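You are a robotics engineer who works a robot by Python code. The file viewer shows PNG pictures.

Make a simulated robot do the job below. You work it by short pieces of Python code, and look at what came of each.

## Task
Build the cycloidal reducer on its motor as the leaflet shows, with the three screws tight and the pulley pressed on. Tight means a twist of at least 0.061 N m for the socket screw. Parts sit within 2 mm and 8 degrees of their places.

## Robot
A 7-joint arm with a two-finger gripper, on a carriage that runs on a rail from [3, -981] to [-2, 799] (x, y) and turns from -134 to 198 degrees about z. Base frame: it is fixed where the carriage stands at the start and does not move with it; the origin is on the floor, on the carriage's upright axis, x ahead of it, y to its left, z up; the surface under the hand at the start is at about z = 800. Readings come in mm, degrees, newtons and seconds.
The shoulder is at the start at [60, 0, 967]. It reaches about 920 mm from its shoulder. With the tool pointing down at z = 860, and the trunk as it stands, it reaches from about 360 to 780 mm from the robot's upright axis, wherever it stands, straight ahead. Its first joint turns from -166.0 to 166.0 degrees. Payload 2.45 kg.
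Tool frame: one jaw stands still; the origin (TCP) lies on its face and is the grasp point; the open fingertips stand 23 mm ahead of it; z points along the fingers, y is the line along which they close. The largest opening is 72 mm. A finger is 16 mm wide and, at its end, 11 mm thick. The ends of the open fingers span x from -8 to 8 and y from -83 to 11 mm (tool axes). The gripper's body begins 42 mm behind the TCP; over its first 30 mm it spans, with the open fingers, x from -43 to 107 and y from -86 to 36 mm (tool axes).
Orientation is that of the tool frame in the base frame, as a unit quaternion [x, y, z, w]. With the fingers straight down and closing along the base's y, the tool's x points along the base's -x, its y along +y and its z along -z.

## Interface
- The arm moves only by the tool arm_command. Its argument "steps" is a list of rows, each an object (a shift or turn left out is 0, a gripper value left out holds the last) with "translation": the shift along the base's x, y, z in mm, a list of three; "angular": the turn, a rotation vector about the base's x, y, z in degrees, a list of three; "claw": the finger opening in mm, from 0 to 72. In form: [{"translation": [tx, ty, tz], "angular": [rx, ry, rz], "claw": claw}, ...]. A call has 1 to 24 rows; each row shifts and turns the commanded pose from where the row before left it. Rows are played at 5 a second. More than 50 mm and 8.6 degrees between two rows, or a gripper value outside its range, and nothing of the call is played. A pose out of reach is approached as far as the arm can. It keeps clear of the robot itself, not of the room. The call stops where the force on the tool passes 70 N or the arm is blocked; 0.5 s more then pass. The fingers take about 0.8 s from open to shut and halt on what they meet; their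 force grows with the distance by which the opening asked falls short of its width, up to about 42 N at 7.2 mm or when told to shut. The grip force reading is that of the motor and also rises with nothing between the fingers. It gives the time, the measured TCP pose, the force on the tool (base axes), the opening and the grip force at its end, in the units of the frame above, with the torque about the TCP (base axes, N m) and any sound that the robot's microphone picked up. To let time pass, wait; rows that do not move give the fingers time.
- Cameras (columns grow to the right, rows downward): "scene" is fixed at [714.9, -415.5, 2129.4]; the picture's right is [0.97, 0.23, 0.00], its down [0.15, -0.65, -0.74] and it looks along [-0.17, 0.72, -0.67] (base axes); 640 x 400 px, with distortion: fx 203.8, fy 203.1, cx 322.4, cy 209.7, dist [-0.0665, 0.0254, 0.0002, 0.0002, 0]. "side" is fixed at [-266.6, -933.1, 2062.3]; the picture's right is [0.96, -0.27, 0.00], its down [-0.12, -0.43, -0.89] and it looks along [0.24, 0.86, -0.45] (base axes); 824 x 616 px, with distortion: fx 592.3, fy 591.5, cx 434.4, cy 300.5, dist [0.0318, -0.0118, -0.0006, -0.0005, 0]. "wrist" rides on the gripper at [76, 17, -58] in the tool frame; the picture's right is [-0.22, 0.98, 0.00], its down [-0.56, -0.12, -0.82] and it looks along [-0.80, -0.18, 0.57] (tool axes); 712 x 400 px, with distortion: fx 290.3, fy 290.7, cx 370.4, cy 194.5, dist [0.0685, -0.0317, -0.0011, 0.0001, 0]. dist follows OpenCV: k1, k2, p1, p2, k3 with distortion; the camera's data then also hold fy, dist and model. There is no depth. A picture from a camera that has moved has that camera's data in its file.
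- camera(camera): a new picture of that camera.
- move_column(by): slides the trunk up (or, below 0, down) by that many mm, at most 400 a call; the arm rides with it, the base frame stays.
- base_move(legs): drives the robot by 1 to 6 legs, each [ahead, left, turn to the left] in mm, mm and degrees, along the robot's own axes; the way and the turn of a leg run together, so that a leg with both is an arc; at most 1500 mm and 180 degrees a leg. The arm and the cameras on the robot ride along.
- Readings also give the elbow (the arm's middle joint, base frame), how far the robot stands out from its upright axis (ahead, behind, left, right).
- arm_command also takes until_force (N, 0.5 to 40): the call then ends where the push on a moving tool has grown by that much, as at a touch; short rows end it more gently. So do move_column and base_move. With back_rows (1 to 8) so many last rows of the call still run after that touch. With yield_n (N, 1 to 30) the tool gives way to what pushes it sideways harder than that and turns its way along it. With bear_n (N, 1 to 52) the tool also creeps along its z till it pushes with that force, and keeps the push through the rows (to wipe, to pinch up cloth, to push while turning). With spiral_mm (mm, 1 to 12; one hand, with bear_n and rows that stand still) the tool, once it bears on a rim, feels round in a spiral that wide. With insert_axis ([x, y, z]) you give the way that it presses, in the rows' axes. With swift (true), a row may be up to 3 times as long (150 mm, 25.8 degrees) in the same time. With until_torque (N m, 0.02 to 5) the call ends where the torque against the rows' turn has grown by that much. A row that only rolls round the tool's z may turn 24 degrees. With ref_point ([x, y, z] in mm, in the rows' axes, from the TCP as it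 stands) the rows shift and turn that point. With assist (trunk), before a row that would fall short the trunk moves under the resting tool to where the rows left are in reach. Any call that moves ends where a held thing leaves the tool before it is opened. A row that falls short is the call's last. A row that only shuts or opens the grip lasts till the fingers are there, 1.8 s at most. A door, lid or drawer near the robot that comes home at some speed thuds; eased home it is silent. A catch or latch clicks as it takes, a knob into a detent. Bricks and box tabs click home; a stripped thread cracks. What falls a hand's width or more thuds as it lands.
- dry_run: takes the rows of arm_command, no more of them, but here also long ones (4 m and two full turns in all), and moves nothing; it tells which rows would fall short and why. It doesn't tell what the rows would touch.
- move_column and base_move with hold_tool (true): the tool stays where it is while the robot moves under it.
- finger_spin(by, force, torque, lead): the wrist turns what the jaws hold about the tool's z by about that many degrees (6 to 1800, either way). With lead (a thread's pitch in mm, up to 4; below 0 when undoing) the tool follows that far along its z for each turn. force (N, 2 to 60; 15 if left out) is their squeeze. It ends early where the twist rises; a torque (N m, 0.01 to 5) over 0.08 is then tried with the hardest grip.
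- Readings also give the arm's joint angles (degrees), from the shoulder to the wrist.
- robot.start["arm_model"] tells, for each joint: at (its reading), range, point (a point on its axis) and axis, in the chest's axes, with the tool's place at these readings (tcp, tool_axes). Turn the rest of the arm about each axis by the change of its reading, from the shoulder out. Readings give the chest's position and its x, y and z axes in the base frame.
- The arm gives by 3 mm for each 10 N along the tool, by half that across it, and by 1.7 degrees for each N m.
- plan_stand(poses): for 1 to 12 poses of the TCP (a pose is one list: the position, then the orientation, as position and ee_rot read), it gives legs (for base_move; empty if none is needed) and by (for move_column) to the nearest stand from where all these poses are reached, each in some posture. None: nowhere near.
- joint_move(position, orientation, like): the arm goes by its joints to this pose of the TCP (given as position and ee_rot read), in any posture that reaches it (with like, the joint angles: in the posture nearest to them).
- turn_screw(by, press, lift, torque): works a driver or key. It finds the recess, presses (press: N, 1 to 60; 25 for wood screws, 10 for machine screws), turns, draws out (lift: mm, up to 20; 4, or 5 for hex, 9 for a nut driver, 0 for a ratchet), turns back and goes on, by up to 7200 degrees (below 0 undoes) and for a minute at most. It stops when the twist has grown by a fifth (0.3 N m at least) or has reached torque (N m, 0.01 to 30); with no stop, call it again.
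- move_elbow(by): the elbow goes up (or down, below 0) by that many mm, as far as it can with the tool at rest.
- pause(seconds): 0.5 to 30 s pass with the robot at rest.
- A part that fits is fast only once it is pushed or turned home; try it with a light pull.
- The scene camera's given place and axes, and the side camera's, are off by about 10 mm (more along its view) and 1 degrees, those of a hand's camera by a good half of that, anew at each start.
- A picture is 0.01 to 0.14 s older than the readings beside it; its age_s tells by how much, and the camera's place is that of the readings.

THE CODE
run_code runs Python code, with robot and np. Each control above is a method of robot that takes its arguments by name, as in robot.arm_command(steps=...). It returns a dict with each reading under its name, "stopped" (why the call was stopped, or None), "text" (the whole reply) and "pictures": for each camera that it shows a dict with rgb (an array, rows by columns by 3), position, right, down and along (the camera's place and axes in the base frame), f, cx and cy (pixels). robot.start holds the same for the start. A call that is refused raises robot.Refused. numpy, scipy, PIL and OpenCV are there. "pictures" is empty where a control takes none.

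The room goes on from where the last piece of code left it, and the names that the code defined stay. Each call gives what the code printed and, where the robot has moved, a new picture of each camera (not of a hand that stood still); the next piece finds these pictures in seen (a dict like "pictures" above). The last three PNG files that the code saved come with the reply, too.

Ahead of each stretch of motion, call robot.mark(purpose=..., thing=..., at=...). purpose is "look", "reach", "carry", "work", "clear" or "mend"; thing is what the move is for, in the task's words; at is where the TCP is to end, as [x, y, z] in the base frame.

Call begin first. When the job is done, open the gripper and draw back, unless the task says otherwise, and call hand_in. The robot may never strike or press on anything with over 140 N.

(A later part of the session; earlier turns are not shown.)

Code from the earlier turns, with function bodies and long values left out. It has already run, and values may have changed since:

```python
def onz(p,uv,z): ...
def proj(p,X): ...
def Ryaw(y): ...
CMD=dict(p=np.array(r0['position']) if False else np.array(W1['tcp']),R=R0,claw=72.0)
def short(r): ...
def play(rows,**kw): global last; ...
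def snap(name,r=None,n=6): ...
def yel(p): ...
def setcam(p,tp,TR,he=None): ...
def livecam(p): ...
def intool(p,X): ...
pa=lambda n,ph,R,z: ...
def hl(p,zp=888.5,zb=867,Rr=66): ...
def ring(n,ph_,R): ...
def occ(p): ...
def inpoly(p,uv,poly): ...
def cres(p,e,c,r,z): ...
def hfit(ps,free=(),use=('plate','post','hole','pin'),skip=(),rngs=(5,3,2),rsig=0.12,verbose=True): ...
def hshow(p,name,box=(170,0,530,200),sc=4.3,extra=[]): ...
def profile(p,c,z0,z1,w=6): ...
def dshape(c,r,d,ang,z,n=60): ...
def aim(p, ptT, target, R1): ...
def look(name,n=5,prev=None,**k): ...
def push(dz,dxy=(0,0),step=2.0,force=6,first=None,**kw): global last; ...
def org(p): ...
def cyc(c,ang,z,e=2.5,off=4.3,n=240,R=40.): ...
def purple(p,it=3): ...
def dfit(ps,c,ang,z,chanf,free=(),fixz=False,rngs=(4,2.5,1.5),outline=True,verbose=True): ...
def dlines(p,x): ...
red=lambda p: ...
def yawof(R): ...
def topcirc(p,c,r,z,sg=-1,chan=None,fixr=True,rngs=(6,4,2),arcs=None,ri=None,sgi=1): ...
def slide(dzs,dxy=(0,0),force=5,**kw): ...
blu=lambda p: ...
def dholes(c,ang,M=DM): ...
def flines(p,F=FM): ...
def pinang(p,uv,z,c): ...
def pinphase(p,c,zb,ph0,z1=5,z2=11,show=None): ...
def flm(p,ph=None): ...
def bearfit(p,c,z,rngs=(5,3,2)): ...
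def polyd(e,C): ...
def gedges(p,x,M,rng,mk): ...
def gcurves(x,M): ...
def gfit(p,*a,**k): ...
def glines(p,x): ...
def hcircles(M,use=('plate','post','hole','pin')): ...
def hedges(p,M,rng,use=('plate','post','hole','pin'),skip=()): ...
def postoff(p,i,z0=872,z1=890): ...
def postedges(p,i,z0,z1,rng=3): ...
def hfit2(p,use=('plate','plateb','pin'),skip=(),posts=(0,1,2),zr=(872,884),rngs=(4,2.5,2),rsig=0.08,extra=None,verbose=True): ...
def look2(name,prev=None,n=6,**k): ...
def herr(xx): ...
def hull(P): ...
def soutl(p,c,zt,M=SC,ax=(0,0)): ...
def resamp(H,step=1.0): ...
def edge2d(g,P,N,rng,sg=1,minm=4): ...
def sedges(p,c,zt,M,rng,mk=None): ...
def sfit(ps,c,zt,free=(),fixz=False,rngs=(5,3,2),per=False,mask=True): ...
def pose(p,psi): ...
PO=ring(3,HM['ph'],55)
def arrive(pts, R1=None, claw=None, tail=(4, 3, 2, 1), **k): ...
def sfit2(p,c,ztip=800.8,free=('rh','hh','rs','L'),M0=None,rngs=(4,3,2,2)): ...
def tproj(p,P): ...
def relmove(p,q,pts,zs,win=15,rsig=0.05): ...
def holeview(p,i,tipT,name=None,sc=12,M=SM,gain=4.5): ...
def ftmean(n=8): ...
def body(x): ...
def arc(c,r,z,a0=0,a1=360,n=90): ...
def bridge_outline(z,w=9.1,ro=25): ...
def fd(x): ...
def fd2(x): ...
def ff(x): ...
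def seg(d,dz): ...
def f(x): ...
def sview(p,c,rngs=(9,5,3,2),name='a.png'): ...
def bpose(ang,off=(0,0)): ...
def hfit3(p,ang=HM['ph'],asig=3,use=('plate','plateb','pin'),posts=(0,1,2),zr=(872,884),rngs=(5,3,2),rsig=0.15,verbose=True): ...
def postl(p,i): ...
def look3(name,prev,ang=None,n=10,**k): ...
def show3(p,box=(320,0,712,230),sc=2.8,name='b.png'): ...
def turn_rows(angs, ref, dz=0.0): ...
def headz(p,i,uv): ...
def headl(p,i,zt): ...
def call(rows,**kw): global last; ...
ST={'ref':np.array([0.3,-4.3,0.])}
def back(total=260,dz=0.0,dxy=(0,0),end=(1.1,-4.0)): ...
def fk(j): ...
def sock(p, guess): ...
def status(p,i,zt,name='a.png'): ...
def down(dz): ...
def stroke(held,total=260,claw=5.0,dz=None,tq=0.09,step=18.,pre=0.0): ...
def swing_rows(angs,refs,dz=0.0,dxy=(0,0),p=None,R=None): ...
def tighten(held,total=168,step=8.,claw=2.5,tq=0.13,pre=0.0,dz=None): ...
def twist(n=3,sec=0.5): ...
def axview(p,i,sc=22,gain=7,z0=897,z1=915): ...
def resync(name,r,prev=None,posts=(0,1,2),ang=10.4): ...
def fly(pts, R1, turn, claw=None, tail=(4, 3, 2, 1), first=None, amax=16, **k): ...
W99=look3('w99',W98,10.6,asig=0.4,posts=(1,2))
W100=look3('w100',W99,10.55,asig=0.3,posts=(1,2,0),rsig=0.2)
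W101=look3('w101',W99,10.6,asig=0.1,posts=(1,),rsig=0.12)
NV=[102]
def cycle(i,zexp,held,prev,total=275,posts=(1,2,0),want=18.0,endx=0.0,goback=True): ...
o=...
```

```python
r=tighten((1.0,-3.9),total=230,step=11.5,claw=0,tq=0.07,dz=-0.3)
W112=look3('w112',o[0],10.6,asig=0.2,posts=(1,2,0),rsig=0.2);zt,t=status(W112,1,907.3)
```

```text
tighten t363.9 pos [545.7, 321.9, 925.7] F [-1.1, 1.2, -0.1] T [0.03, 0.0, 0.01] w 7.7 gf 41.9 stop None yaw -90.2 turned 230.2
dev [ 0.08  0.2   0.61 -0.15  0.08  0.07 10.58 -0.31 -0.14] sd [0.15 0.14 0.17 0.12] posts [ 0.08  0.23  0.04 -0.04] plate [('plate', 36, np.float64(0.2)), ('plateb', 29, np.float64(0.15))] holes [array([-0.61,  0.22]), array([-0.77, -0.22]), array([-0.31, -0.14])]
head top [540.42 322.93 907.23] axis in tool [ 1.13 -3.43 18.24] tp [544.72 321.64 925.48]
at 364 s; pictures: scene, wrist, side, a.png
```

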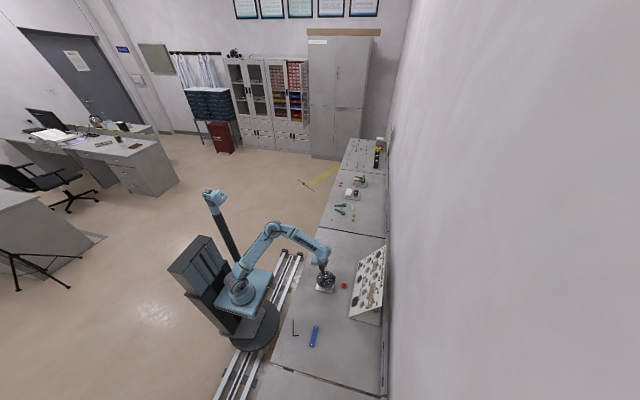

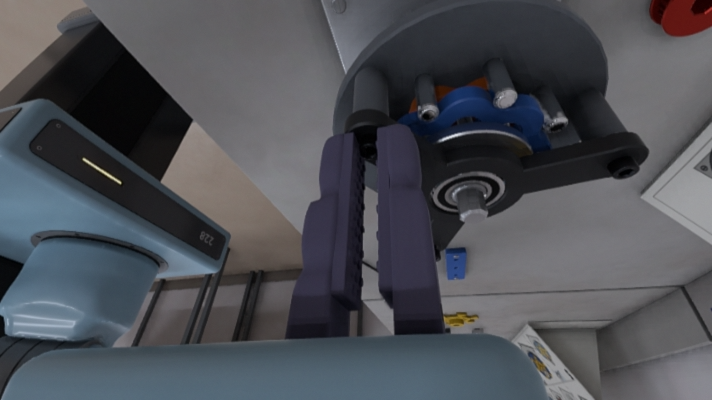

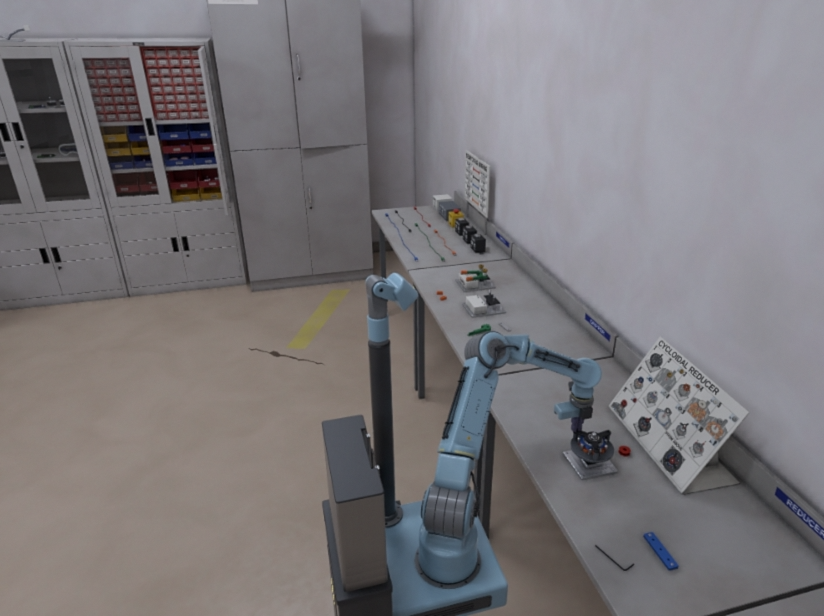

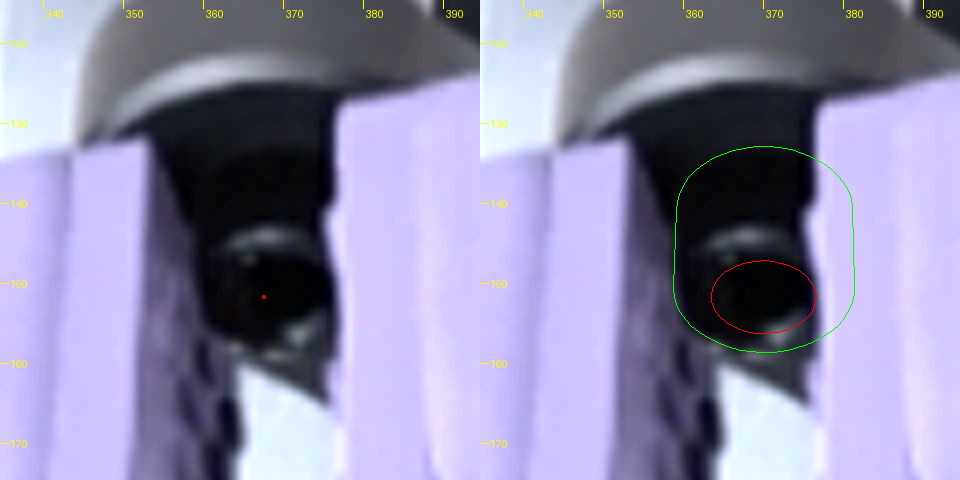

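```python
r=tighten((1.0,-3.9),total=65,step=5,claw=None,tq=0.10,dz=0)
W113=look3('w113',o[0],10.6,asig=0.2,posts=(1,2,0),rsig=0.2);zt,t=status(W113,1,907.2)
```

```text
tighten t366.9 pos [542.2, 318.6, 926.9] F [-1.7, -0.2, 0.2] T [0.05, 0.01, 0.02] w 7.7 gf 42.0 stop None yaw -154.9 turned 64.9
dev [ 0.15  0.59  0.53  0.03  0.06 -0.14 10.73 -0.21 -0.31] sd [0.27 0.11 0.17 0.12] posts [-0.06  0.    0.05] plate [('plate', 50, np.float64(0.14))] holes [array([-0.67,  0.22]), array([-0.91, -0.44]), array([-0.21, -0.31])]
head top [541.18 323.17 907.57] axis in tool [ 1.27 -3.47 17.82] tp [541.59 319.03 925.39]
at 367 s; pictures: scene, wrist, side, a.png
```

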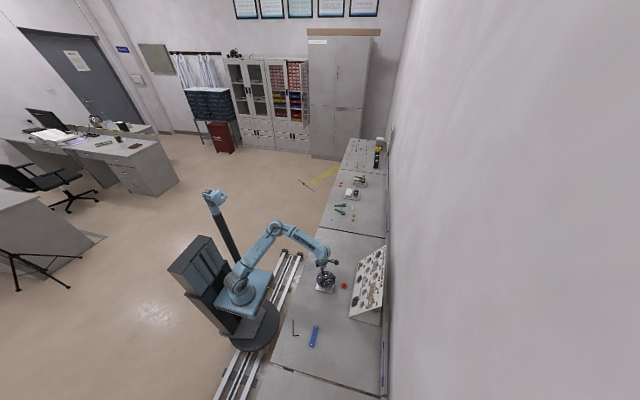

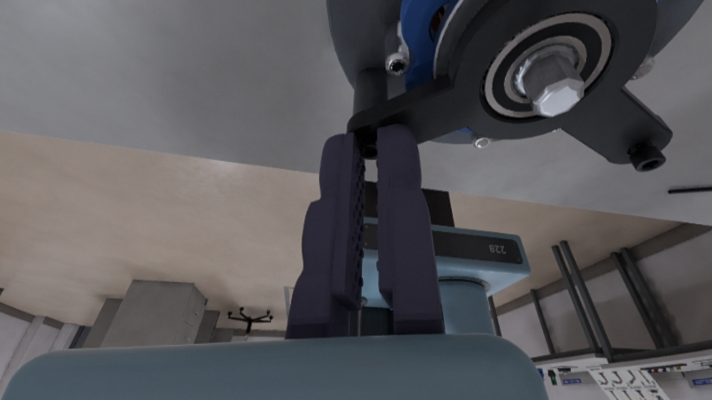

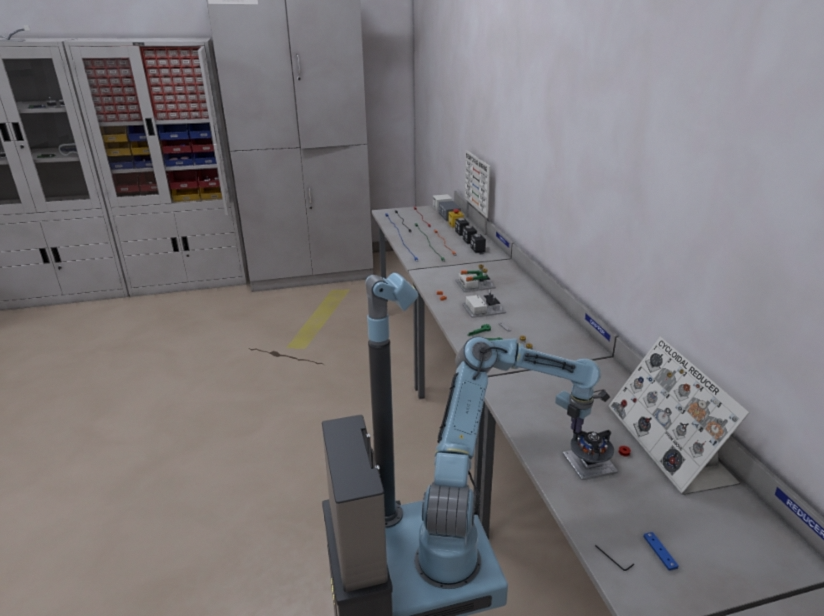

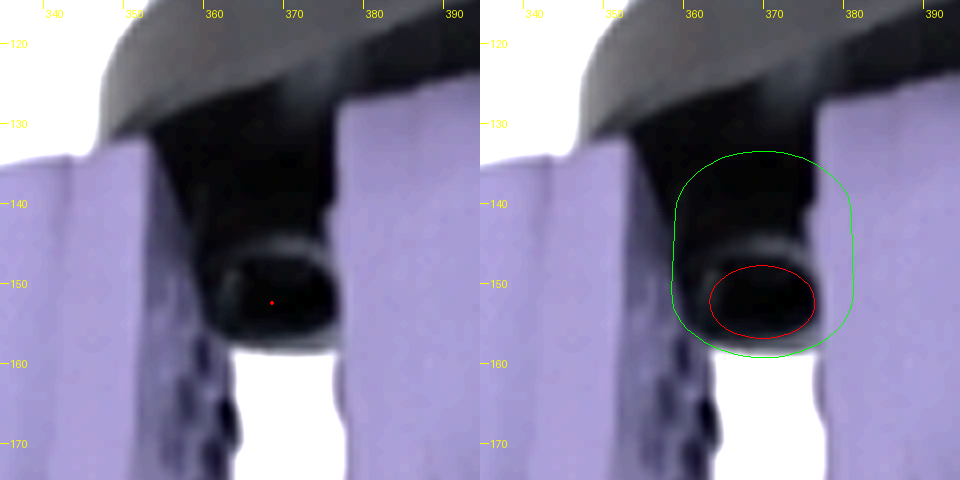

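```python
r=tighten((1.1,-3.9),total=15,step=2.5,claw=None,tq=0.04,dz=0)
```

```text
tighten t368.7 pos [542.0, 319.0, 925.9] F [0.1, 0.1, 0.6] T [0.0, -0.01, 0.05] w 7.7 gf 41.4 stop None yaw -169.8 turned 14.8
at 369 s; pictures: scene, wrist, side
```

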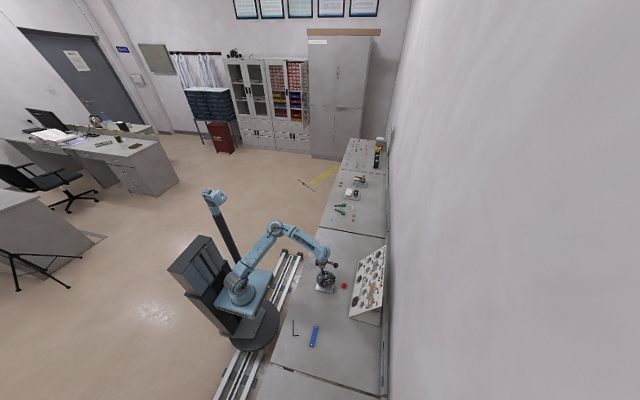

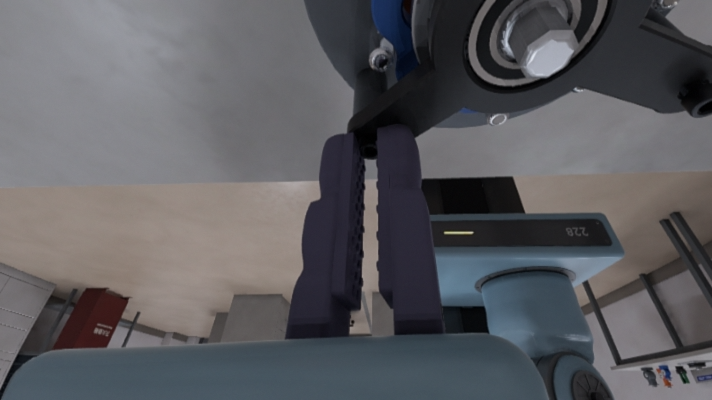

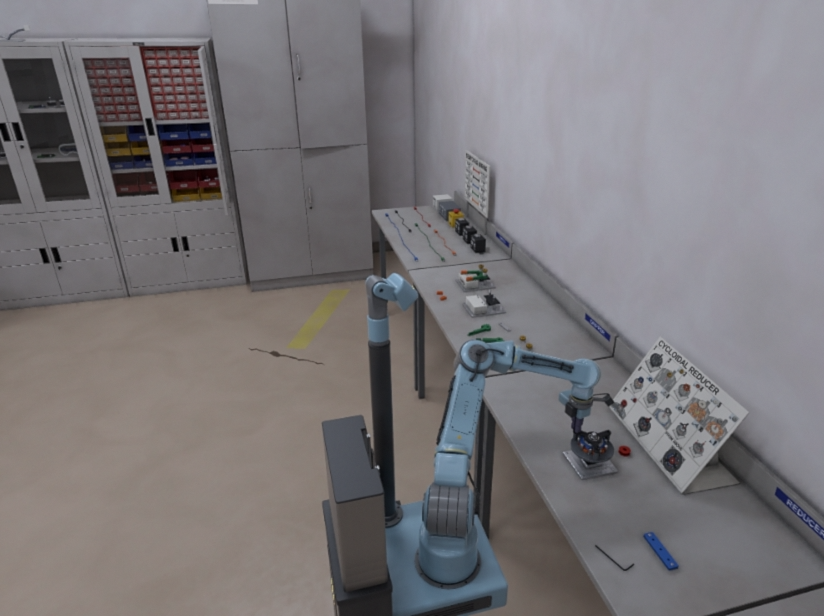

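```python
r=twist(6)
W114=look3('w114',W113,10.6,asig=0.1,posts=(1,2),rsig=0.15,n=20);zt,t=status(W114,1,907.2)
```

```text
F [[0.7, -0.5, 0.4], [-0.2, 0.3, 0.3], [1.0, 0.2, -0.5], [-0.3, -0.2, -0.2], [-1.7, -0.6, -0.1], [-0.2, 0.3, -0.5]] T [[-0.04, 0.06, 0.03], [0.02, -0.02, 0.07], [-0.03, 0.0, 0.04], [-0.06, -0.03, 0.02], [0.01, 0.03, 0.04], [0.07, -0.04, -0.03]] screw twist [ 0.033  0.069  0.044  0.019  0.033 -0.031]
dev [ 0.29  0.78  0.44  0.06  0.04  0.11 10.6  -0.09 -0.16] sd [0.21 0.13 0.18 0.09] posts [ 0.04 -0.02] plate [('plate', 44, np.float64(0.14))] holes [array([-0.41,  0.22]), array([-0.57, -0.25]), array([-0.09, -0.16])]
head top [541.26 322.65 907.15] axis in tool [ 1.27 -3.41 18.15] tp [540.63 319.11 925.3 ]
at 372 s; pictures: scene, wrist, side, a.png
```

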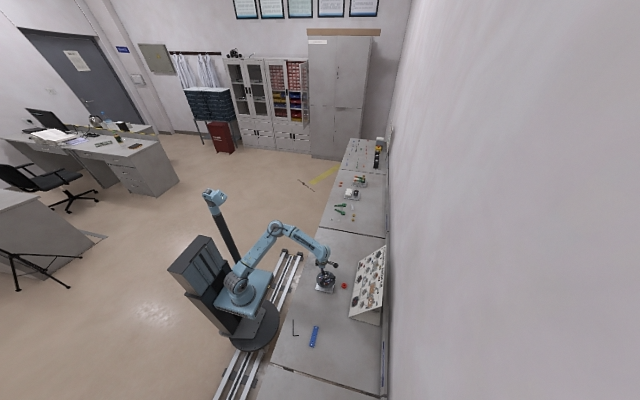

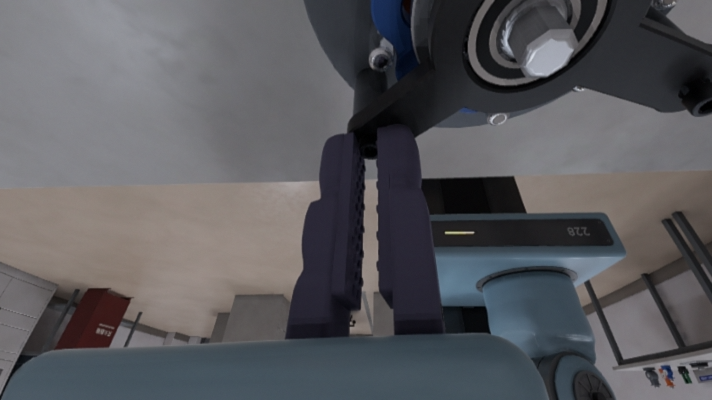

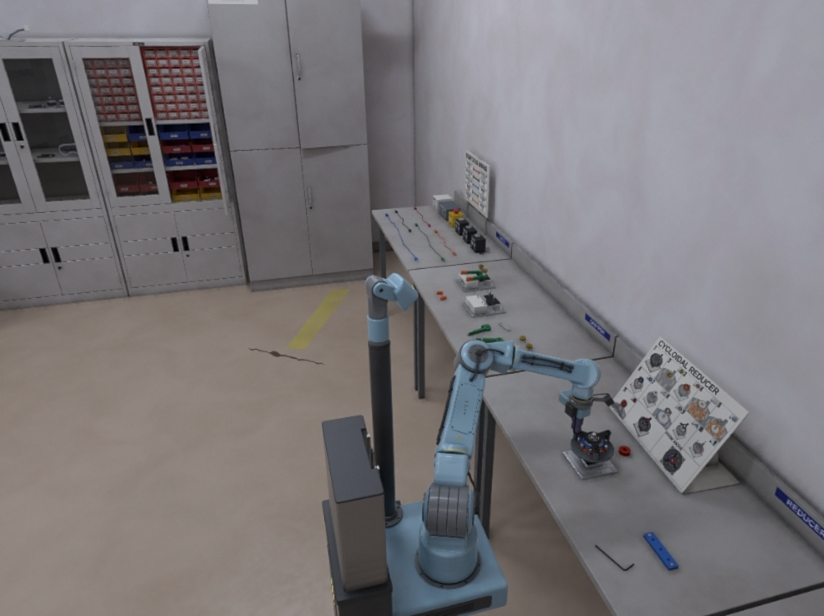

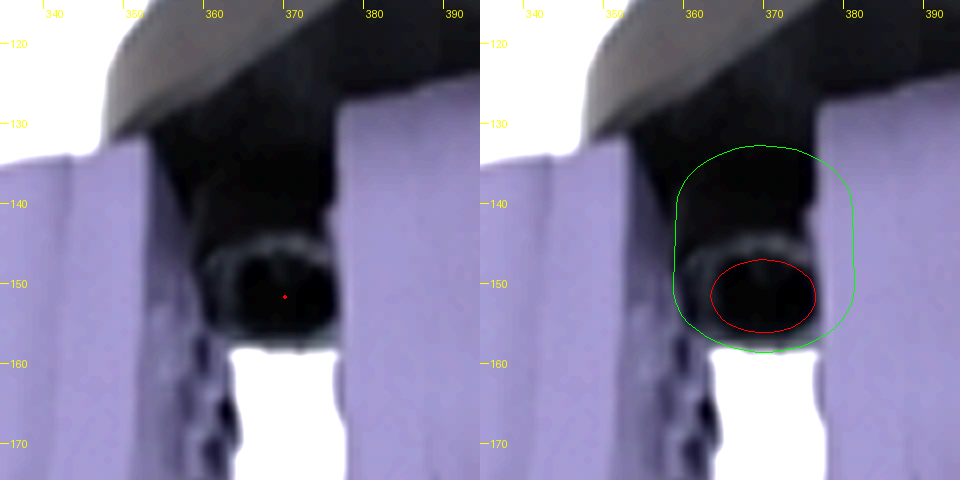

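```python
r=back(250,dz=0.0,end=(-0.3,-4.0))
W115=look3('w115',W114,10.6,asig=0.1,posts=(1,2),rsig=0.15);zt,t=status(W115,1,907.15)
```

```text
back t375.2 pos [536.6, 323.3, 926.4] F [0.8, 0.4, 0.1] T [0.0, -0.01, -0.04] w 15.9 gf 0.0 stop None j7 -72.2 elb 1279.8
dev [ 0.05  0.73  1.61 -0.13  0.01  0.11 10.54 -0.05 -0.43] sd [0.12 0.27 0.22 0.08] posts [-0.] plate [('plate', 44, np.float64(0.19))] holes [array([-0.31, -0.13]), array([-0.44, -0.5 ]), array([-0.05, -0.43])]
head top [541.2  322.75 907.95] axis in tool [-0.07 -4.54 18.53] tp [536.79 323.47 926.48]
at 375 s; pictures: scene, wrist, side, a.png
```

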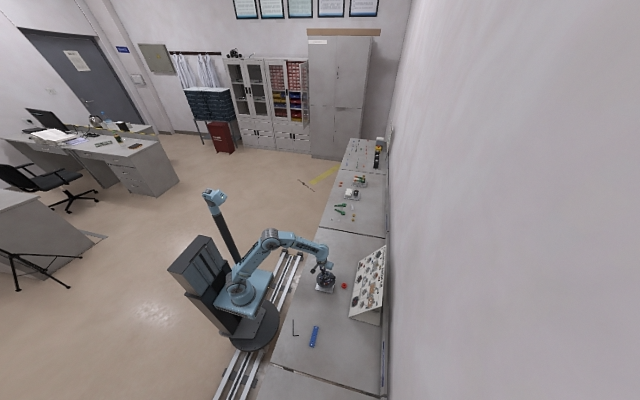

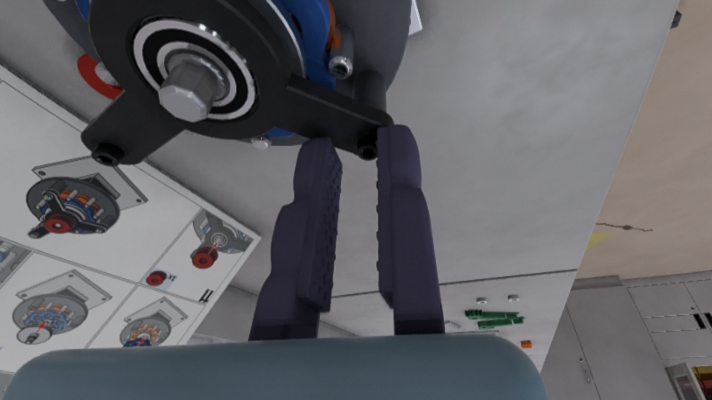

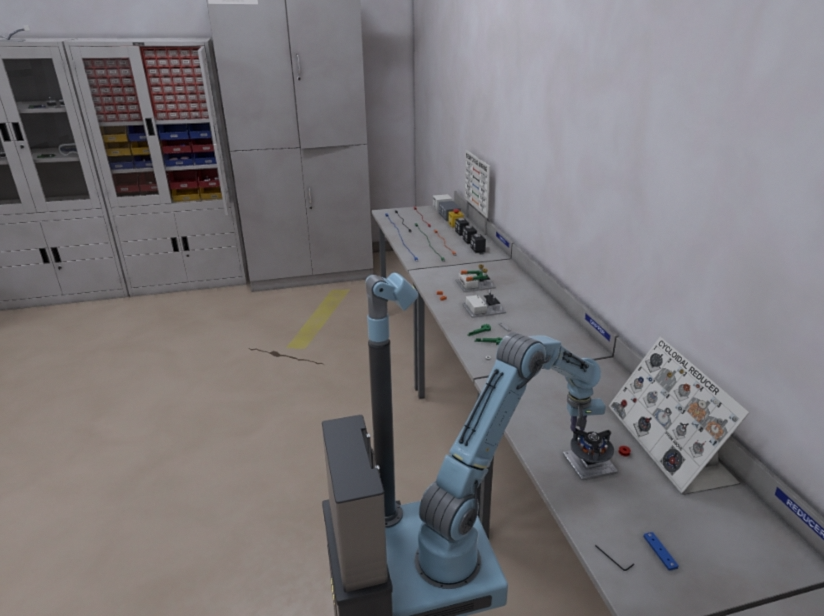

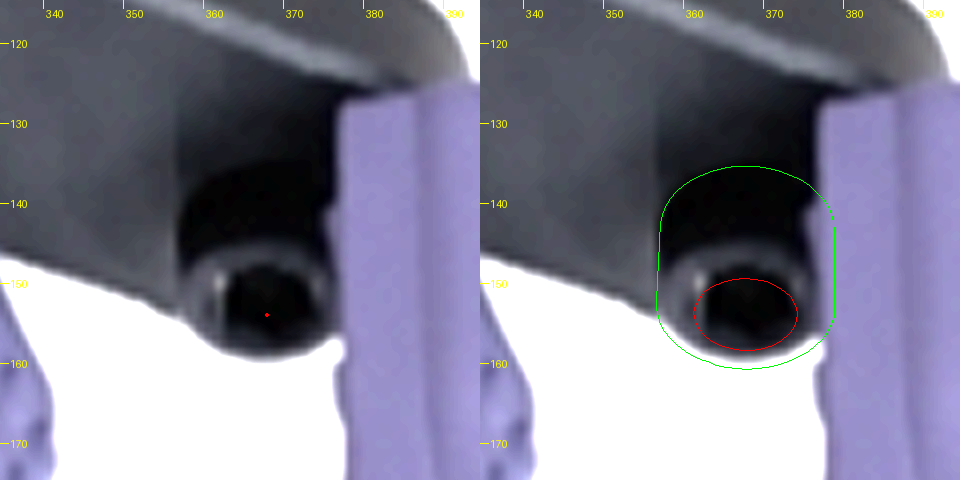

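```python
r=tighten((-0.1,-3.7),total=176,step=8,claw=0,tq=0.10,pre=-0.8,dz=0)
```

```text
tighten t380.2 pos [539.9, 326.1, 924.4] F [-0.6, -0.1, -0.1] T [0.04, 0.05, 0.0] w 7.8 gf 42.2 stop stopped in row 10: the torque grew by the amount asked; the commanded pose is now the measured one yaw 21.7 turned 58.3
time: 380.2
position: [539.9, 326.1, 924.4]
ee_rot: [-0.188, 0.982, -0.004, 0.002]
contact_force: [-0.6, -0.1, -0.1]
torque: [0.04, 0.05, 0.0]
width: 7.8
gripper_force: 42.2
joint angles: [-43.4, 37.3, -22.6, 92.4, -0.7, 62.7, -23.3]
elbow: [266.4, 242.6, 1267.8]
joints allow a turn about the tool's z of: [290.0, -190.0]
trunk travel left (down, up): [-451.0, 139.0]
robot x, y, heading: [2.0, 70.3, -0.2]
stands out: [595.0, 228.0, 943.0, 1257.0]
chest position: [-0.3, 65.6, 968.3]
chest axes: [[1.0, 0.0007, 0.0], [-0.0007, 1.0, 0.0001], [0.0, -0.0001, 1.0]]
stopped in row 10: the torque grew by the amount asked; the commanded pose is now the measured one
at 380 s; pictures: scene, wrist, side
```

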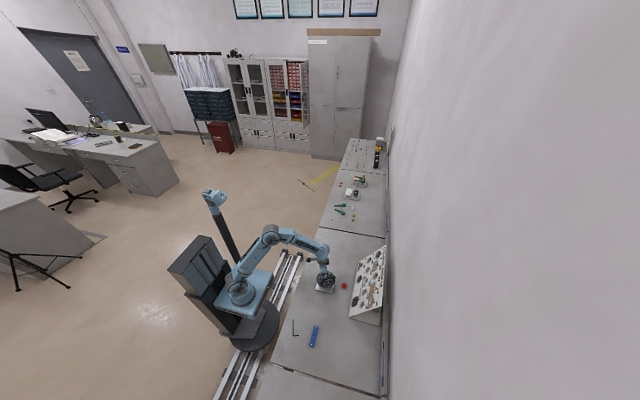

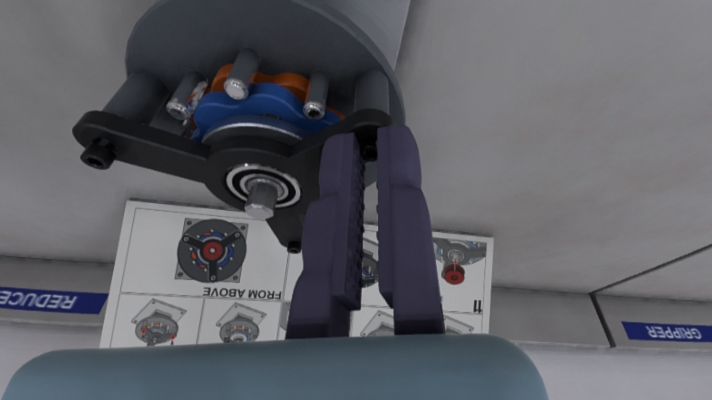

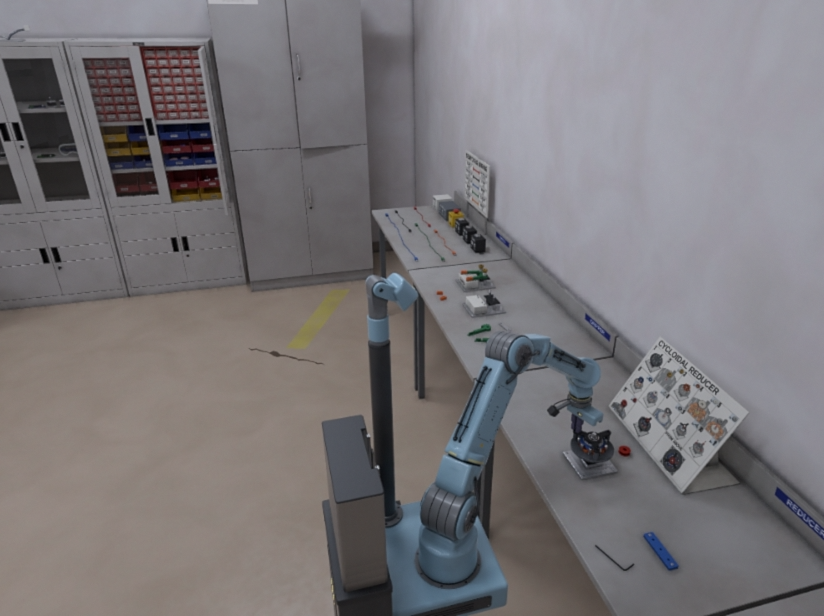

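```python
W116=look3('w116',W115,10.6,asig=0.1,posts=(1,2),rsig=0.2);zt,t=status(W116,1,907.15)
lift=max(0,925.3-W116['tp'][2]);print('lift',lift)
r=tighten((-0.1,-3.7),total=40,step=2.5,claw=None,tq=0.10,pre=float(lift),dz=0)
```

```text
dev [ 0.97  0.4   1.45 -0.23 -0.01 -0.11 10.63 -0.11 -0.34] sd [0.14 0.15 0.19 0.08] posts [ 0.13  0.21 -0.3  -0.03] plate [('plate', 35, np.float64(0.27)), ('plateb', 32, np.float64(0.12))] holes [array([-0.46,  0.07]), array([-0.64, -0.44]), array([-0.11, -0.34])]
head top [467.52 305.95 978.64] axis in tool [  0.38  -3.75 -53.24] tp [540.26 326.13 925.38]
lift 0
tighten t386.1 pos [541.4, 325.6, 925.4] F [-0.3, 0.2, -1.4] T [0.03, -0.04, 0.05] w 7.8 gf 42.0 stop stopped in row 16: the torque grew by the amount asked; the commanded pose is now the measured one yaw -13.6 turned 35.2
time: 386.1
position: [541.4, 325.6, 925.4]
ee_rot: [0.118, 0.993, -0.003, 0.002]
contact_force: [-0.3, 0.2, -1.4]
torque: [0.03, -0.04, 0.05]
width: 7.8
gripper_force: 42.0
joint angles: [-48.9, 39.3, -31.7, 91.9, 5.5, 65.1, 5.7]
elbow: [260.0, 264.2, 1262.0]
joints allow a turn about the tool's z of: [250.0, -220.0]
trunk travel left (down, up): [-450.0, 140.0]
robot x, y, heading: [2.0, 70.3, -0.2]
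stands out: [596.0, 228.0, 943.0, 1257.0]
chest position: [-0.3, 65.6, 968.3]
chest axes: [[1.0, 0.0006, 0.0], [-0.0006, 1.0, 0.0], [0.0, 0.0, 1.0]]
stopped in row 16: the torque grew by the amount asked; the commanded pose is now the measured one
at 386 s; pictures: scene, wrist, side, a.png
```

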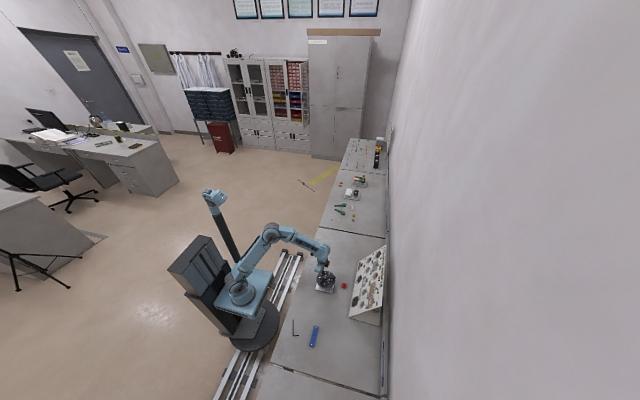

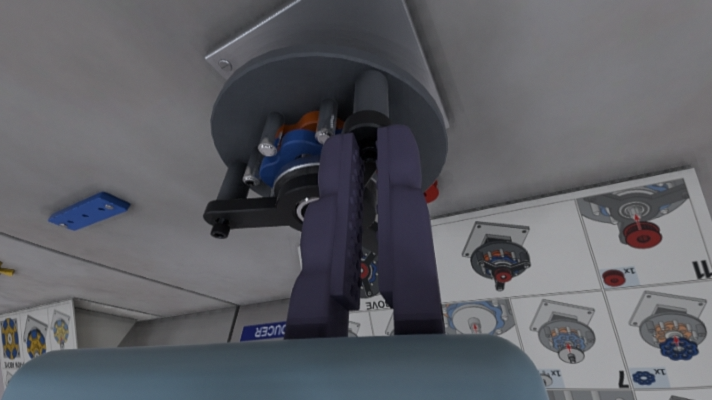

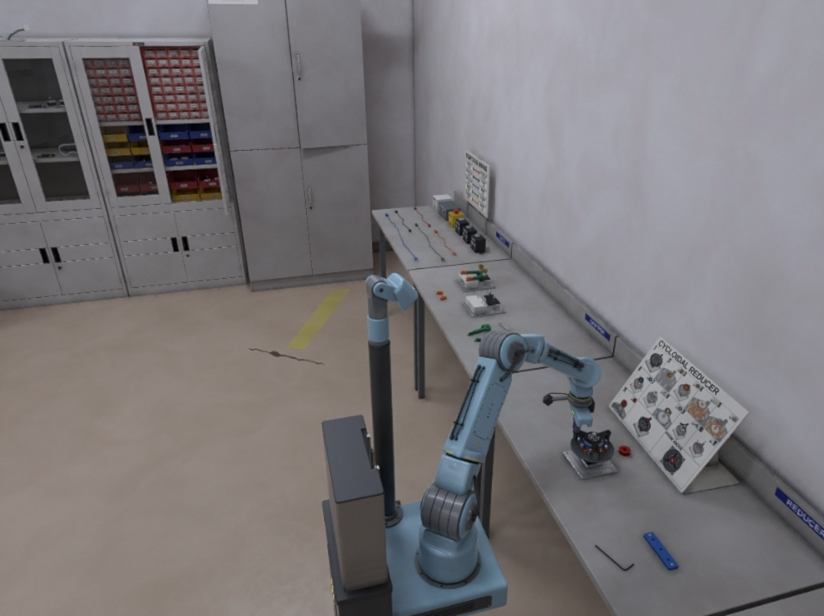

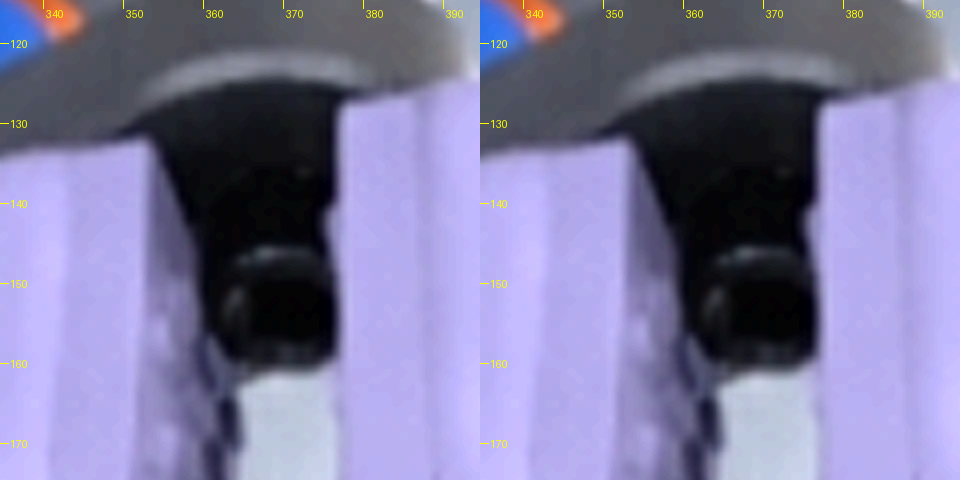

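```python
W117=resync('w117',r,posts=(1,2),ang=10.6)
R1=Ryaw(135);hold=np.array([0,-6.5,0.])
tgt=np.r_[PO[2],910.17+17.8]-R1.apply(hold)-[0.1,0.6,1.2]
robot.mark(purpose='reach',thing='socket screw',at=[float(v) for v in tgt+[0,0,1.2]])
call([dict(claw=15.5)]);CMD['claw']=15.5
p0=CMD['p'].copy()
fly([p0+[0,0,20],np.r_[tgt[:2]+[-1,6],945],tgt+[0,0,6]],R1,149,first=[CMD['R'].apply([0,1.5,-1.0]),[0,0,6]],smooth=12,tail=(3,2),amax=15)
W118=livecam(snap('w118',n=10));setcam(W118,CMD['p']+[0,0.6,1.2],CMD['R']);hfit3(W118,10.6,asig=0.1,posts=(0,2),rngs=(6,4,2.5,2))
zt,t=status(W118,2,910.17)
```

```text
dev [ 0.71  0.82 -0.27  0.    0.11 -0.09 10.79 -0.18 -0.32] sd [0.15 0.1  0.17 0.14] posts [ 0.04  0.26 -0.12 -0.05] plate [('plate', 58, np.float64(0.17)), ('plateb', 46, np.float64(0.12))] holes [array([-0.71,  0.3 ]), array([-0.98, -0.47]), array([-0.18, -0.32])]
tilt [ 0.07 -0.37] yaw -13.6
16 rows t390.2 pos [553.6, 224.5, 933.3] F [0.5, 0.1, -0.5] T [0.03, 0.0, -0.01] w 15.8 gf 0.1 stop None [-12.1, 31.6, 8.0, 98.6, -20.9, 58.4, -128.1]
dev [-1.61  0.63  1.12 -0.01 -0.2  -0.19 10.59 -0.16 -0.27] sd [0.16 0.12 0.18 0.08] posts [-0.04 -0.09 -0.2   0.09] plate [('plate', 47, np.float64(0.2)), ('plateb', 40, np.float64(0.1))] holes [array([-0.47,  0.1 ]), array([-0.63, -0.35]), array([-0.16, -0.27])]
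head top [558.21 228.94 910.97] axis in tool [ 1.14 -7.64 22.94] tp [552.   224.42 933.89]
at 390 s; pictures: scene, wrist, side, a.png
```

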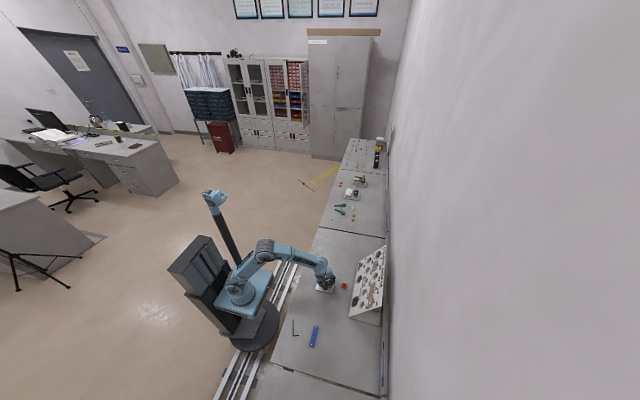

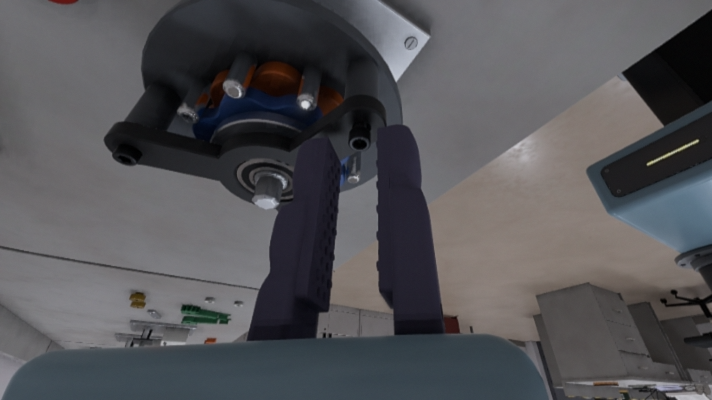

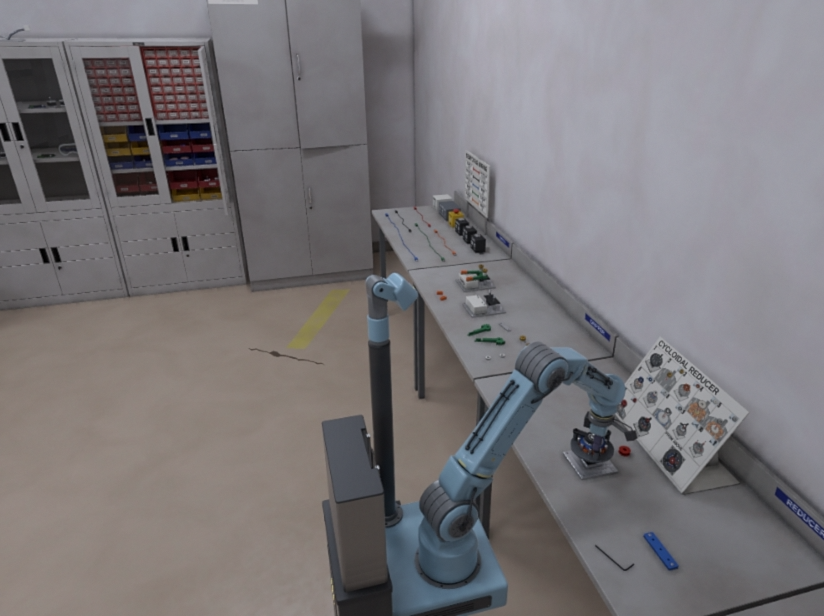

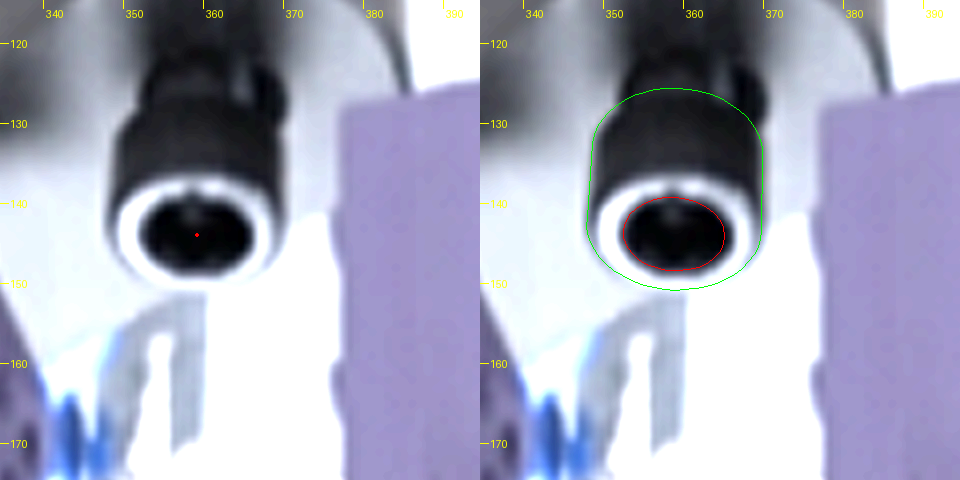

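```python
want=np.r_[PO[2],910.9+17.7]-CMD['R'].apply([0.1,-4.5,0])-[-0.8,0.6,1.1]
d=want-CMD['p'];print(d.round(2))
rows=[dict(translation=[float(v) for v in t]) for t in ([d[0]*0.2,d[1]*0.2,d[2]*0.45],[d[0]*0.4,d[1]*0.4,d[2]*0.35],[d[0]*0.4,d[1]*0.4,d[2]*0.2])]
r=play(rows,until_force=4);print(short(r));CMD['p']=want
W119=look3('w119',W118,10.6,asig=0.1,posts=(0,2));zt,t=status(W119,2,910.9)
```

```text
[ 2.24  1.48 -5.27]
t391.3 pos [554.5, 224.3, 927.4] F [0.4, 0.3, 0.8] T [0.01, 0.02, 0.02] w 15.8 gf 0.0 stop None
dev [-2.16  0.38  1.19  0.   -0.18 -0.12 10.57 -0.15 -0.26] sd [0.17 0.12 0.18 0.09] posts [-0.01 -0.07 -0.23  0.37] plate [('plate', 42, np.float64(0.18)), ('plateb', 45, np.float64(0.12))] holes [array([-0.43,  0.08]), array([-0.58, -0.34]), array([-0.15, -0.26])]
head top [558.35 229.02 910.79] axis in tool [ 0.85 -5.58 17.92] tp [553.7  225.65 928.69]
at 391 s; pictures: scene, wrist, side, a.png
```

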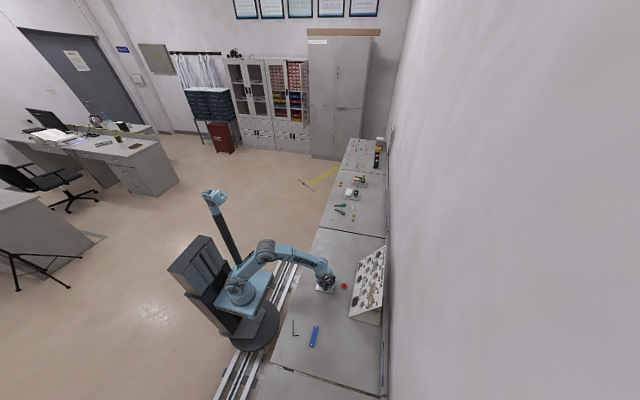

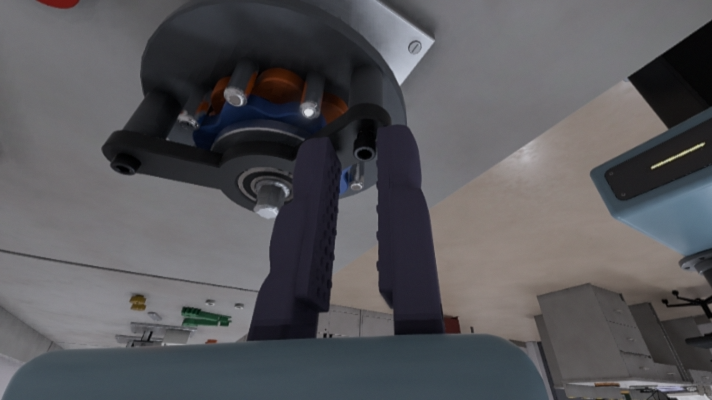

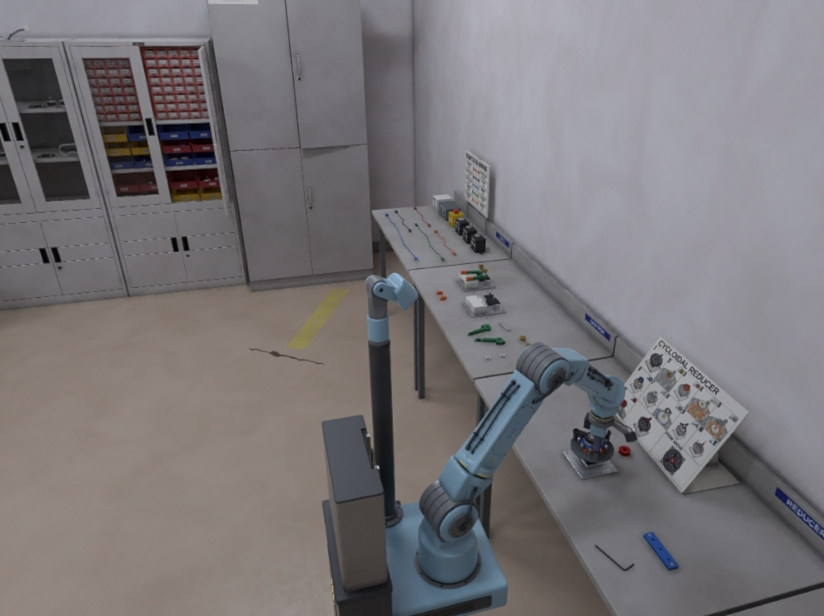

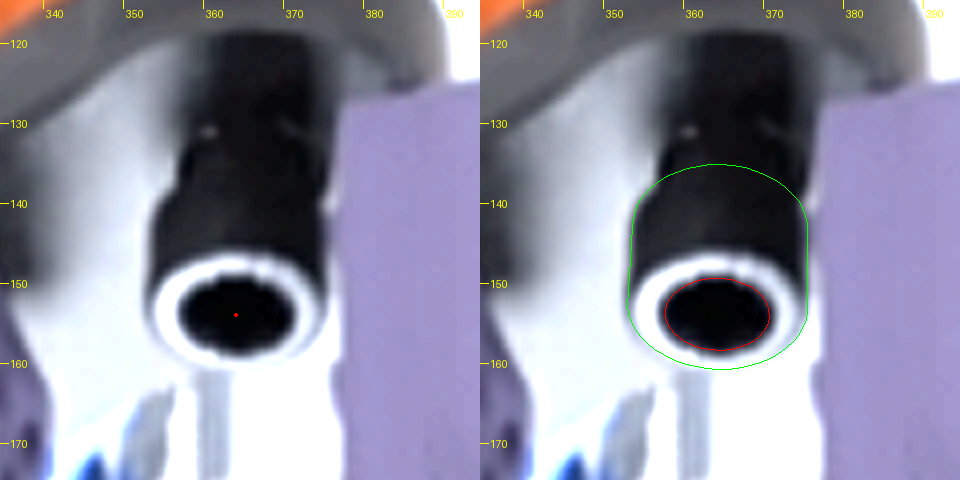

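```python
robot.mark(purpose='work',thing='socket screw',at=[561.0,226.0,925.4])
CMD['p']=CMD['p']+[-1.8,0,0];W119['cmd']=(CMD['p'].copy(),CMD['R'])
d=CMD['R'].apply([0.4,-1.3,0]);call([dict(translation=[float(d[0]),float(d[1]),0.])]);CMD['p']=CMD['p']+d
ST['ref']=np.array([0.3,-4.1,0.]);NV[0]=120
def cycle2(i,zexp,t,prev,total=272,posts=(0,2),want=18.0,endx=0.3):
    r=stroke((float(np.clip(t[0],-1.5,1.5)),-3.9),total=total,claw=4.5,dz=-0.6,pre=float(np.clip(want-t[2],-2,1.5)))
    if r['stopped']: return None
    r=back(total,end=(endx,-4.0))
    if r['stopped']: return None
    p=look3('w%d'%NV[0],prev,10.6,asig=0.1,posts=posts,rsig=0.2,verbose=False);NV[0]+=1
    zt,t=status(p,i,zexp);print('   dev',(p['tp']-p['cmd'][0]).round(2))
    if abs(zt-zexp)>0.6 or abs(t[0])>2.5 or t[1]<-6.2: return None
    return p,zt,t
o=cycle2(2,910.2,np.array([0.4,-4.2,17.9]),W119)
```

```text
turn t395.9 pos [560.2, 226.2, 928.5] F [-4.1, -2.2, 0.2] T [-0.06, 0.13, 0.03] w 7.9 gf 13.0 stop None yaw -137.3
back t399.9 pos [556.4, 225.4, 927.1] F [-3.2, -2.3, -0.3] T [-0.04, 0.02, 0.01] w 15.0 gf 0.1 stop None j7 -128.0 elb 1287.7
head top [558.05 228.83 910.23] axis in tool [-0.2  -4.58 17.95] tp [555.18 225.63 928.18]
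   dev [-0.18 -0.38  1.28]
at 400 s; pictures: scene, wrist, side, a.png
```

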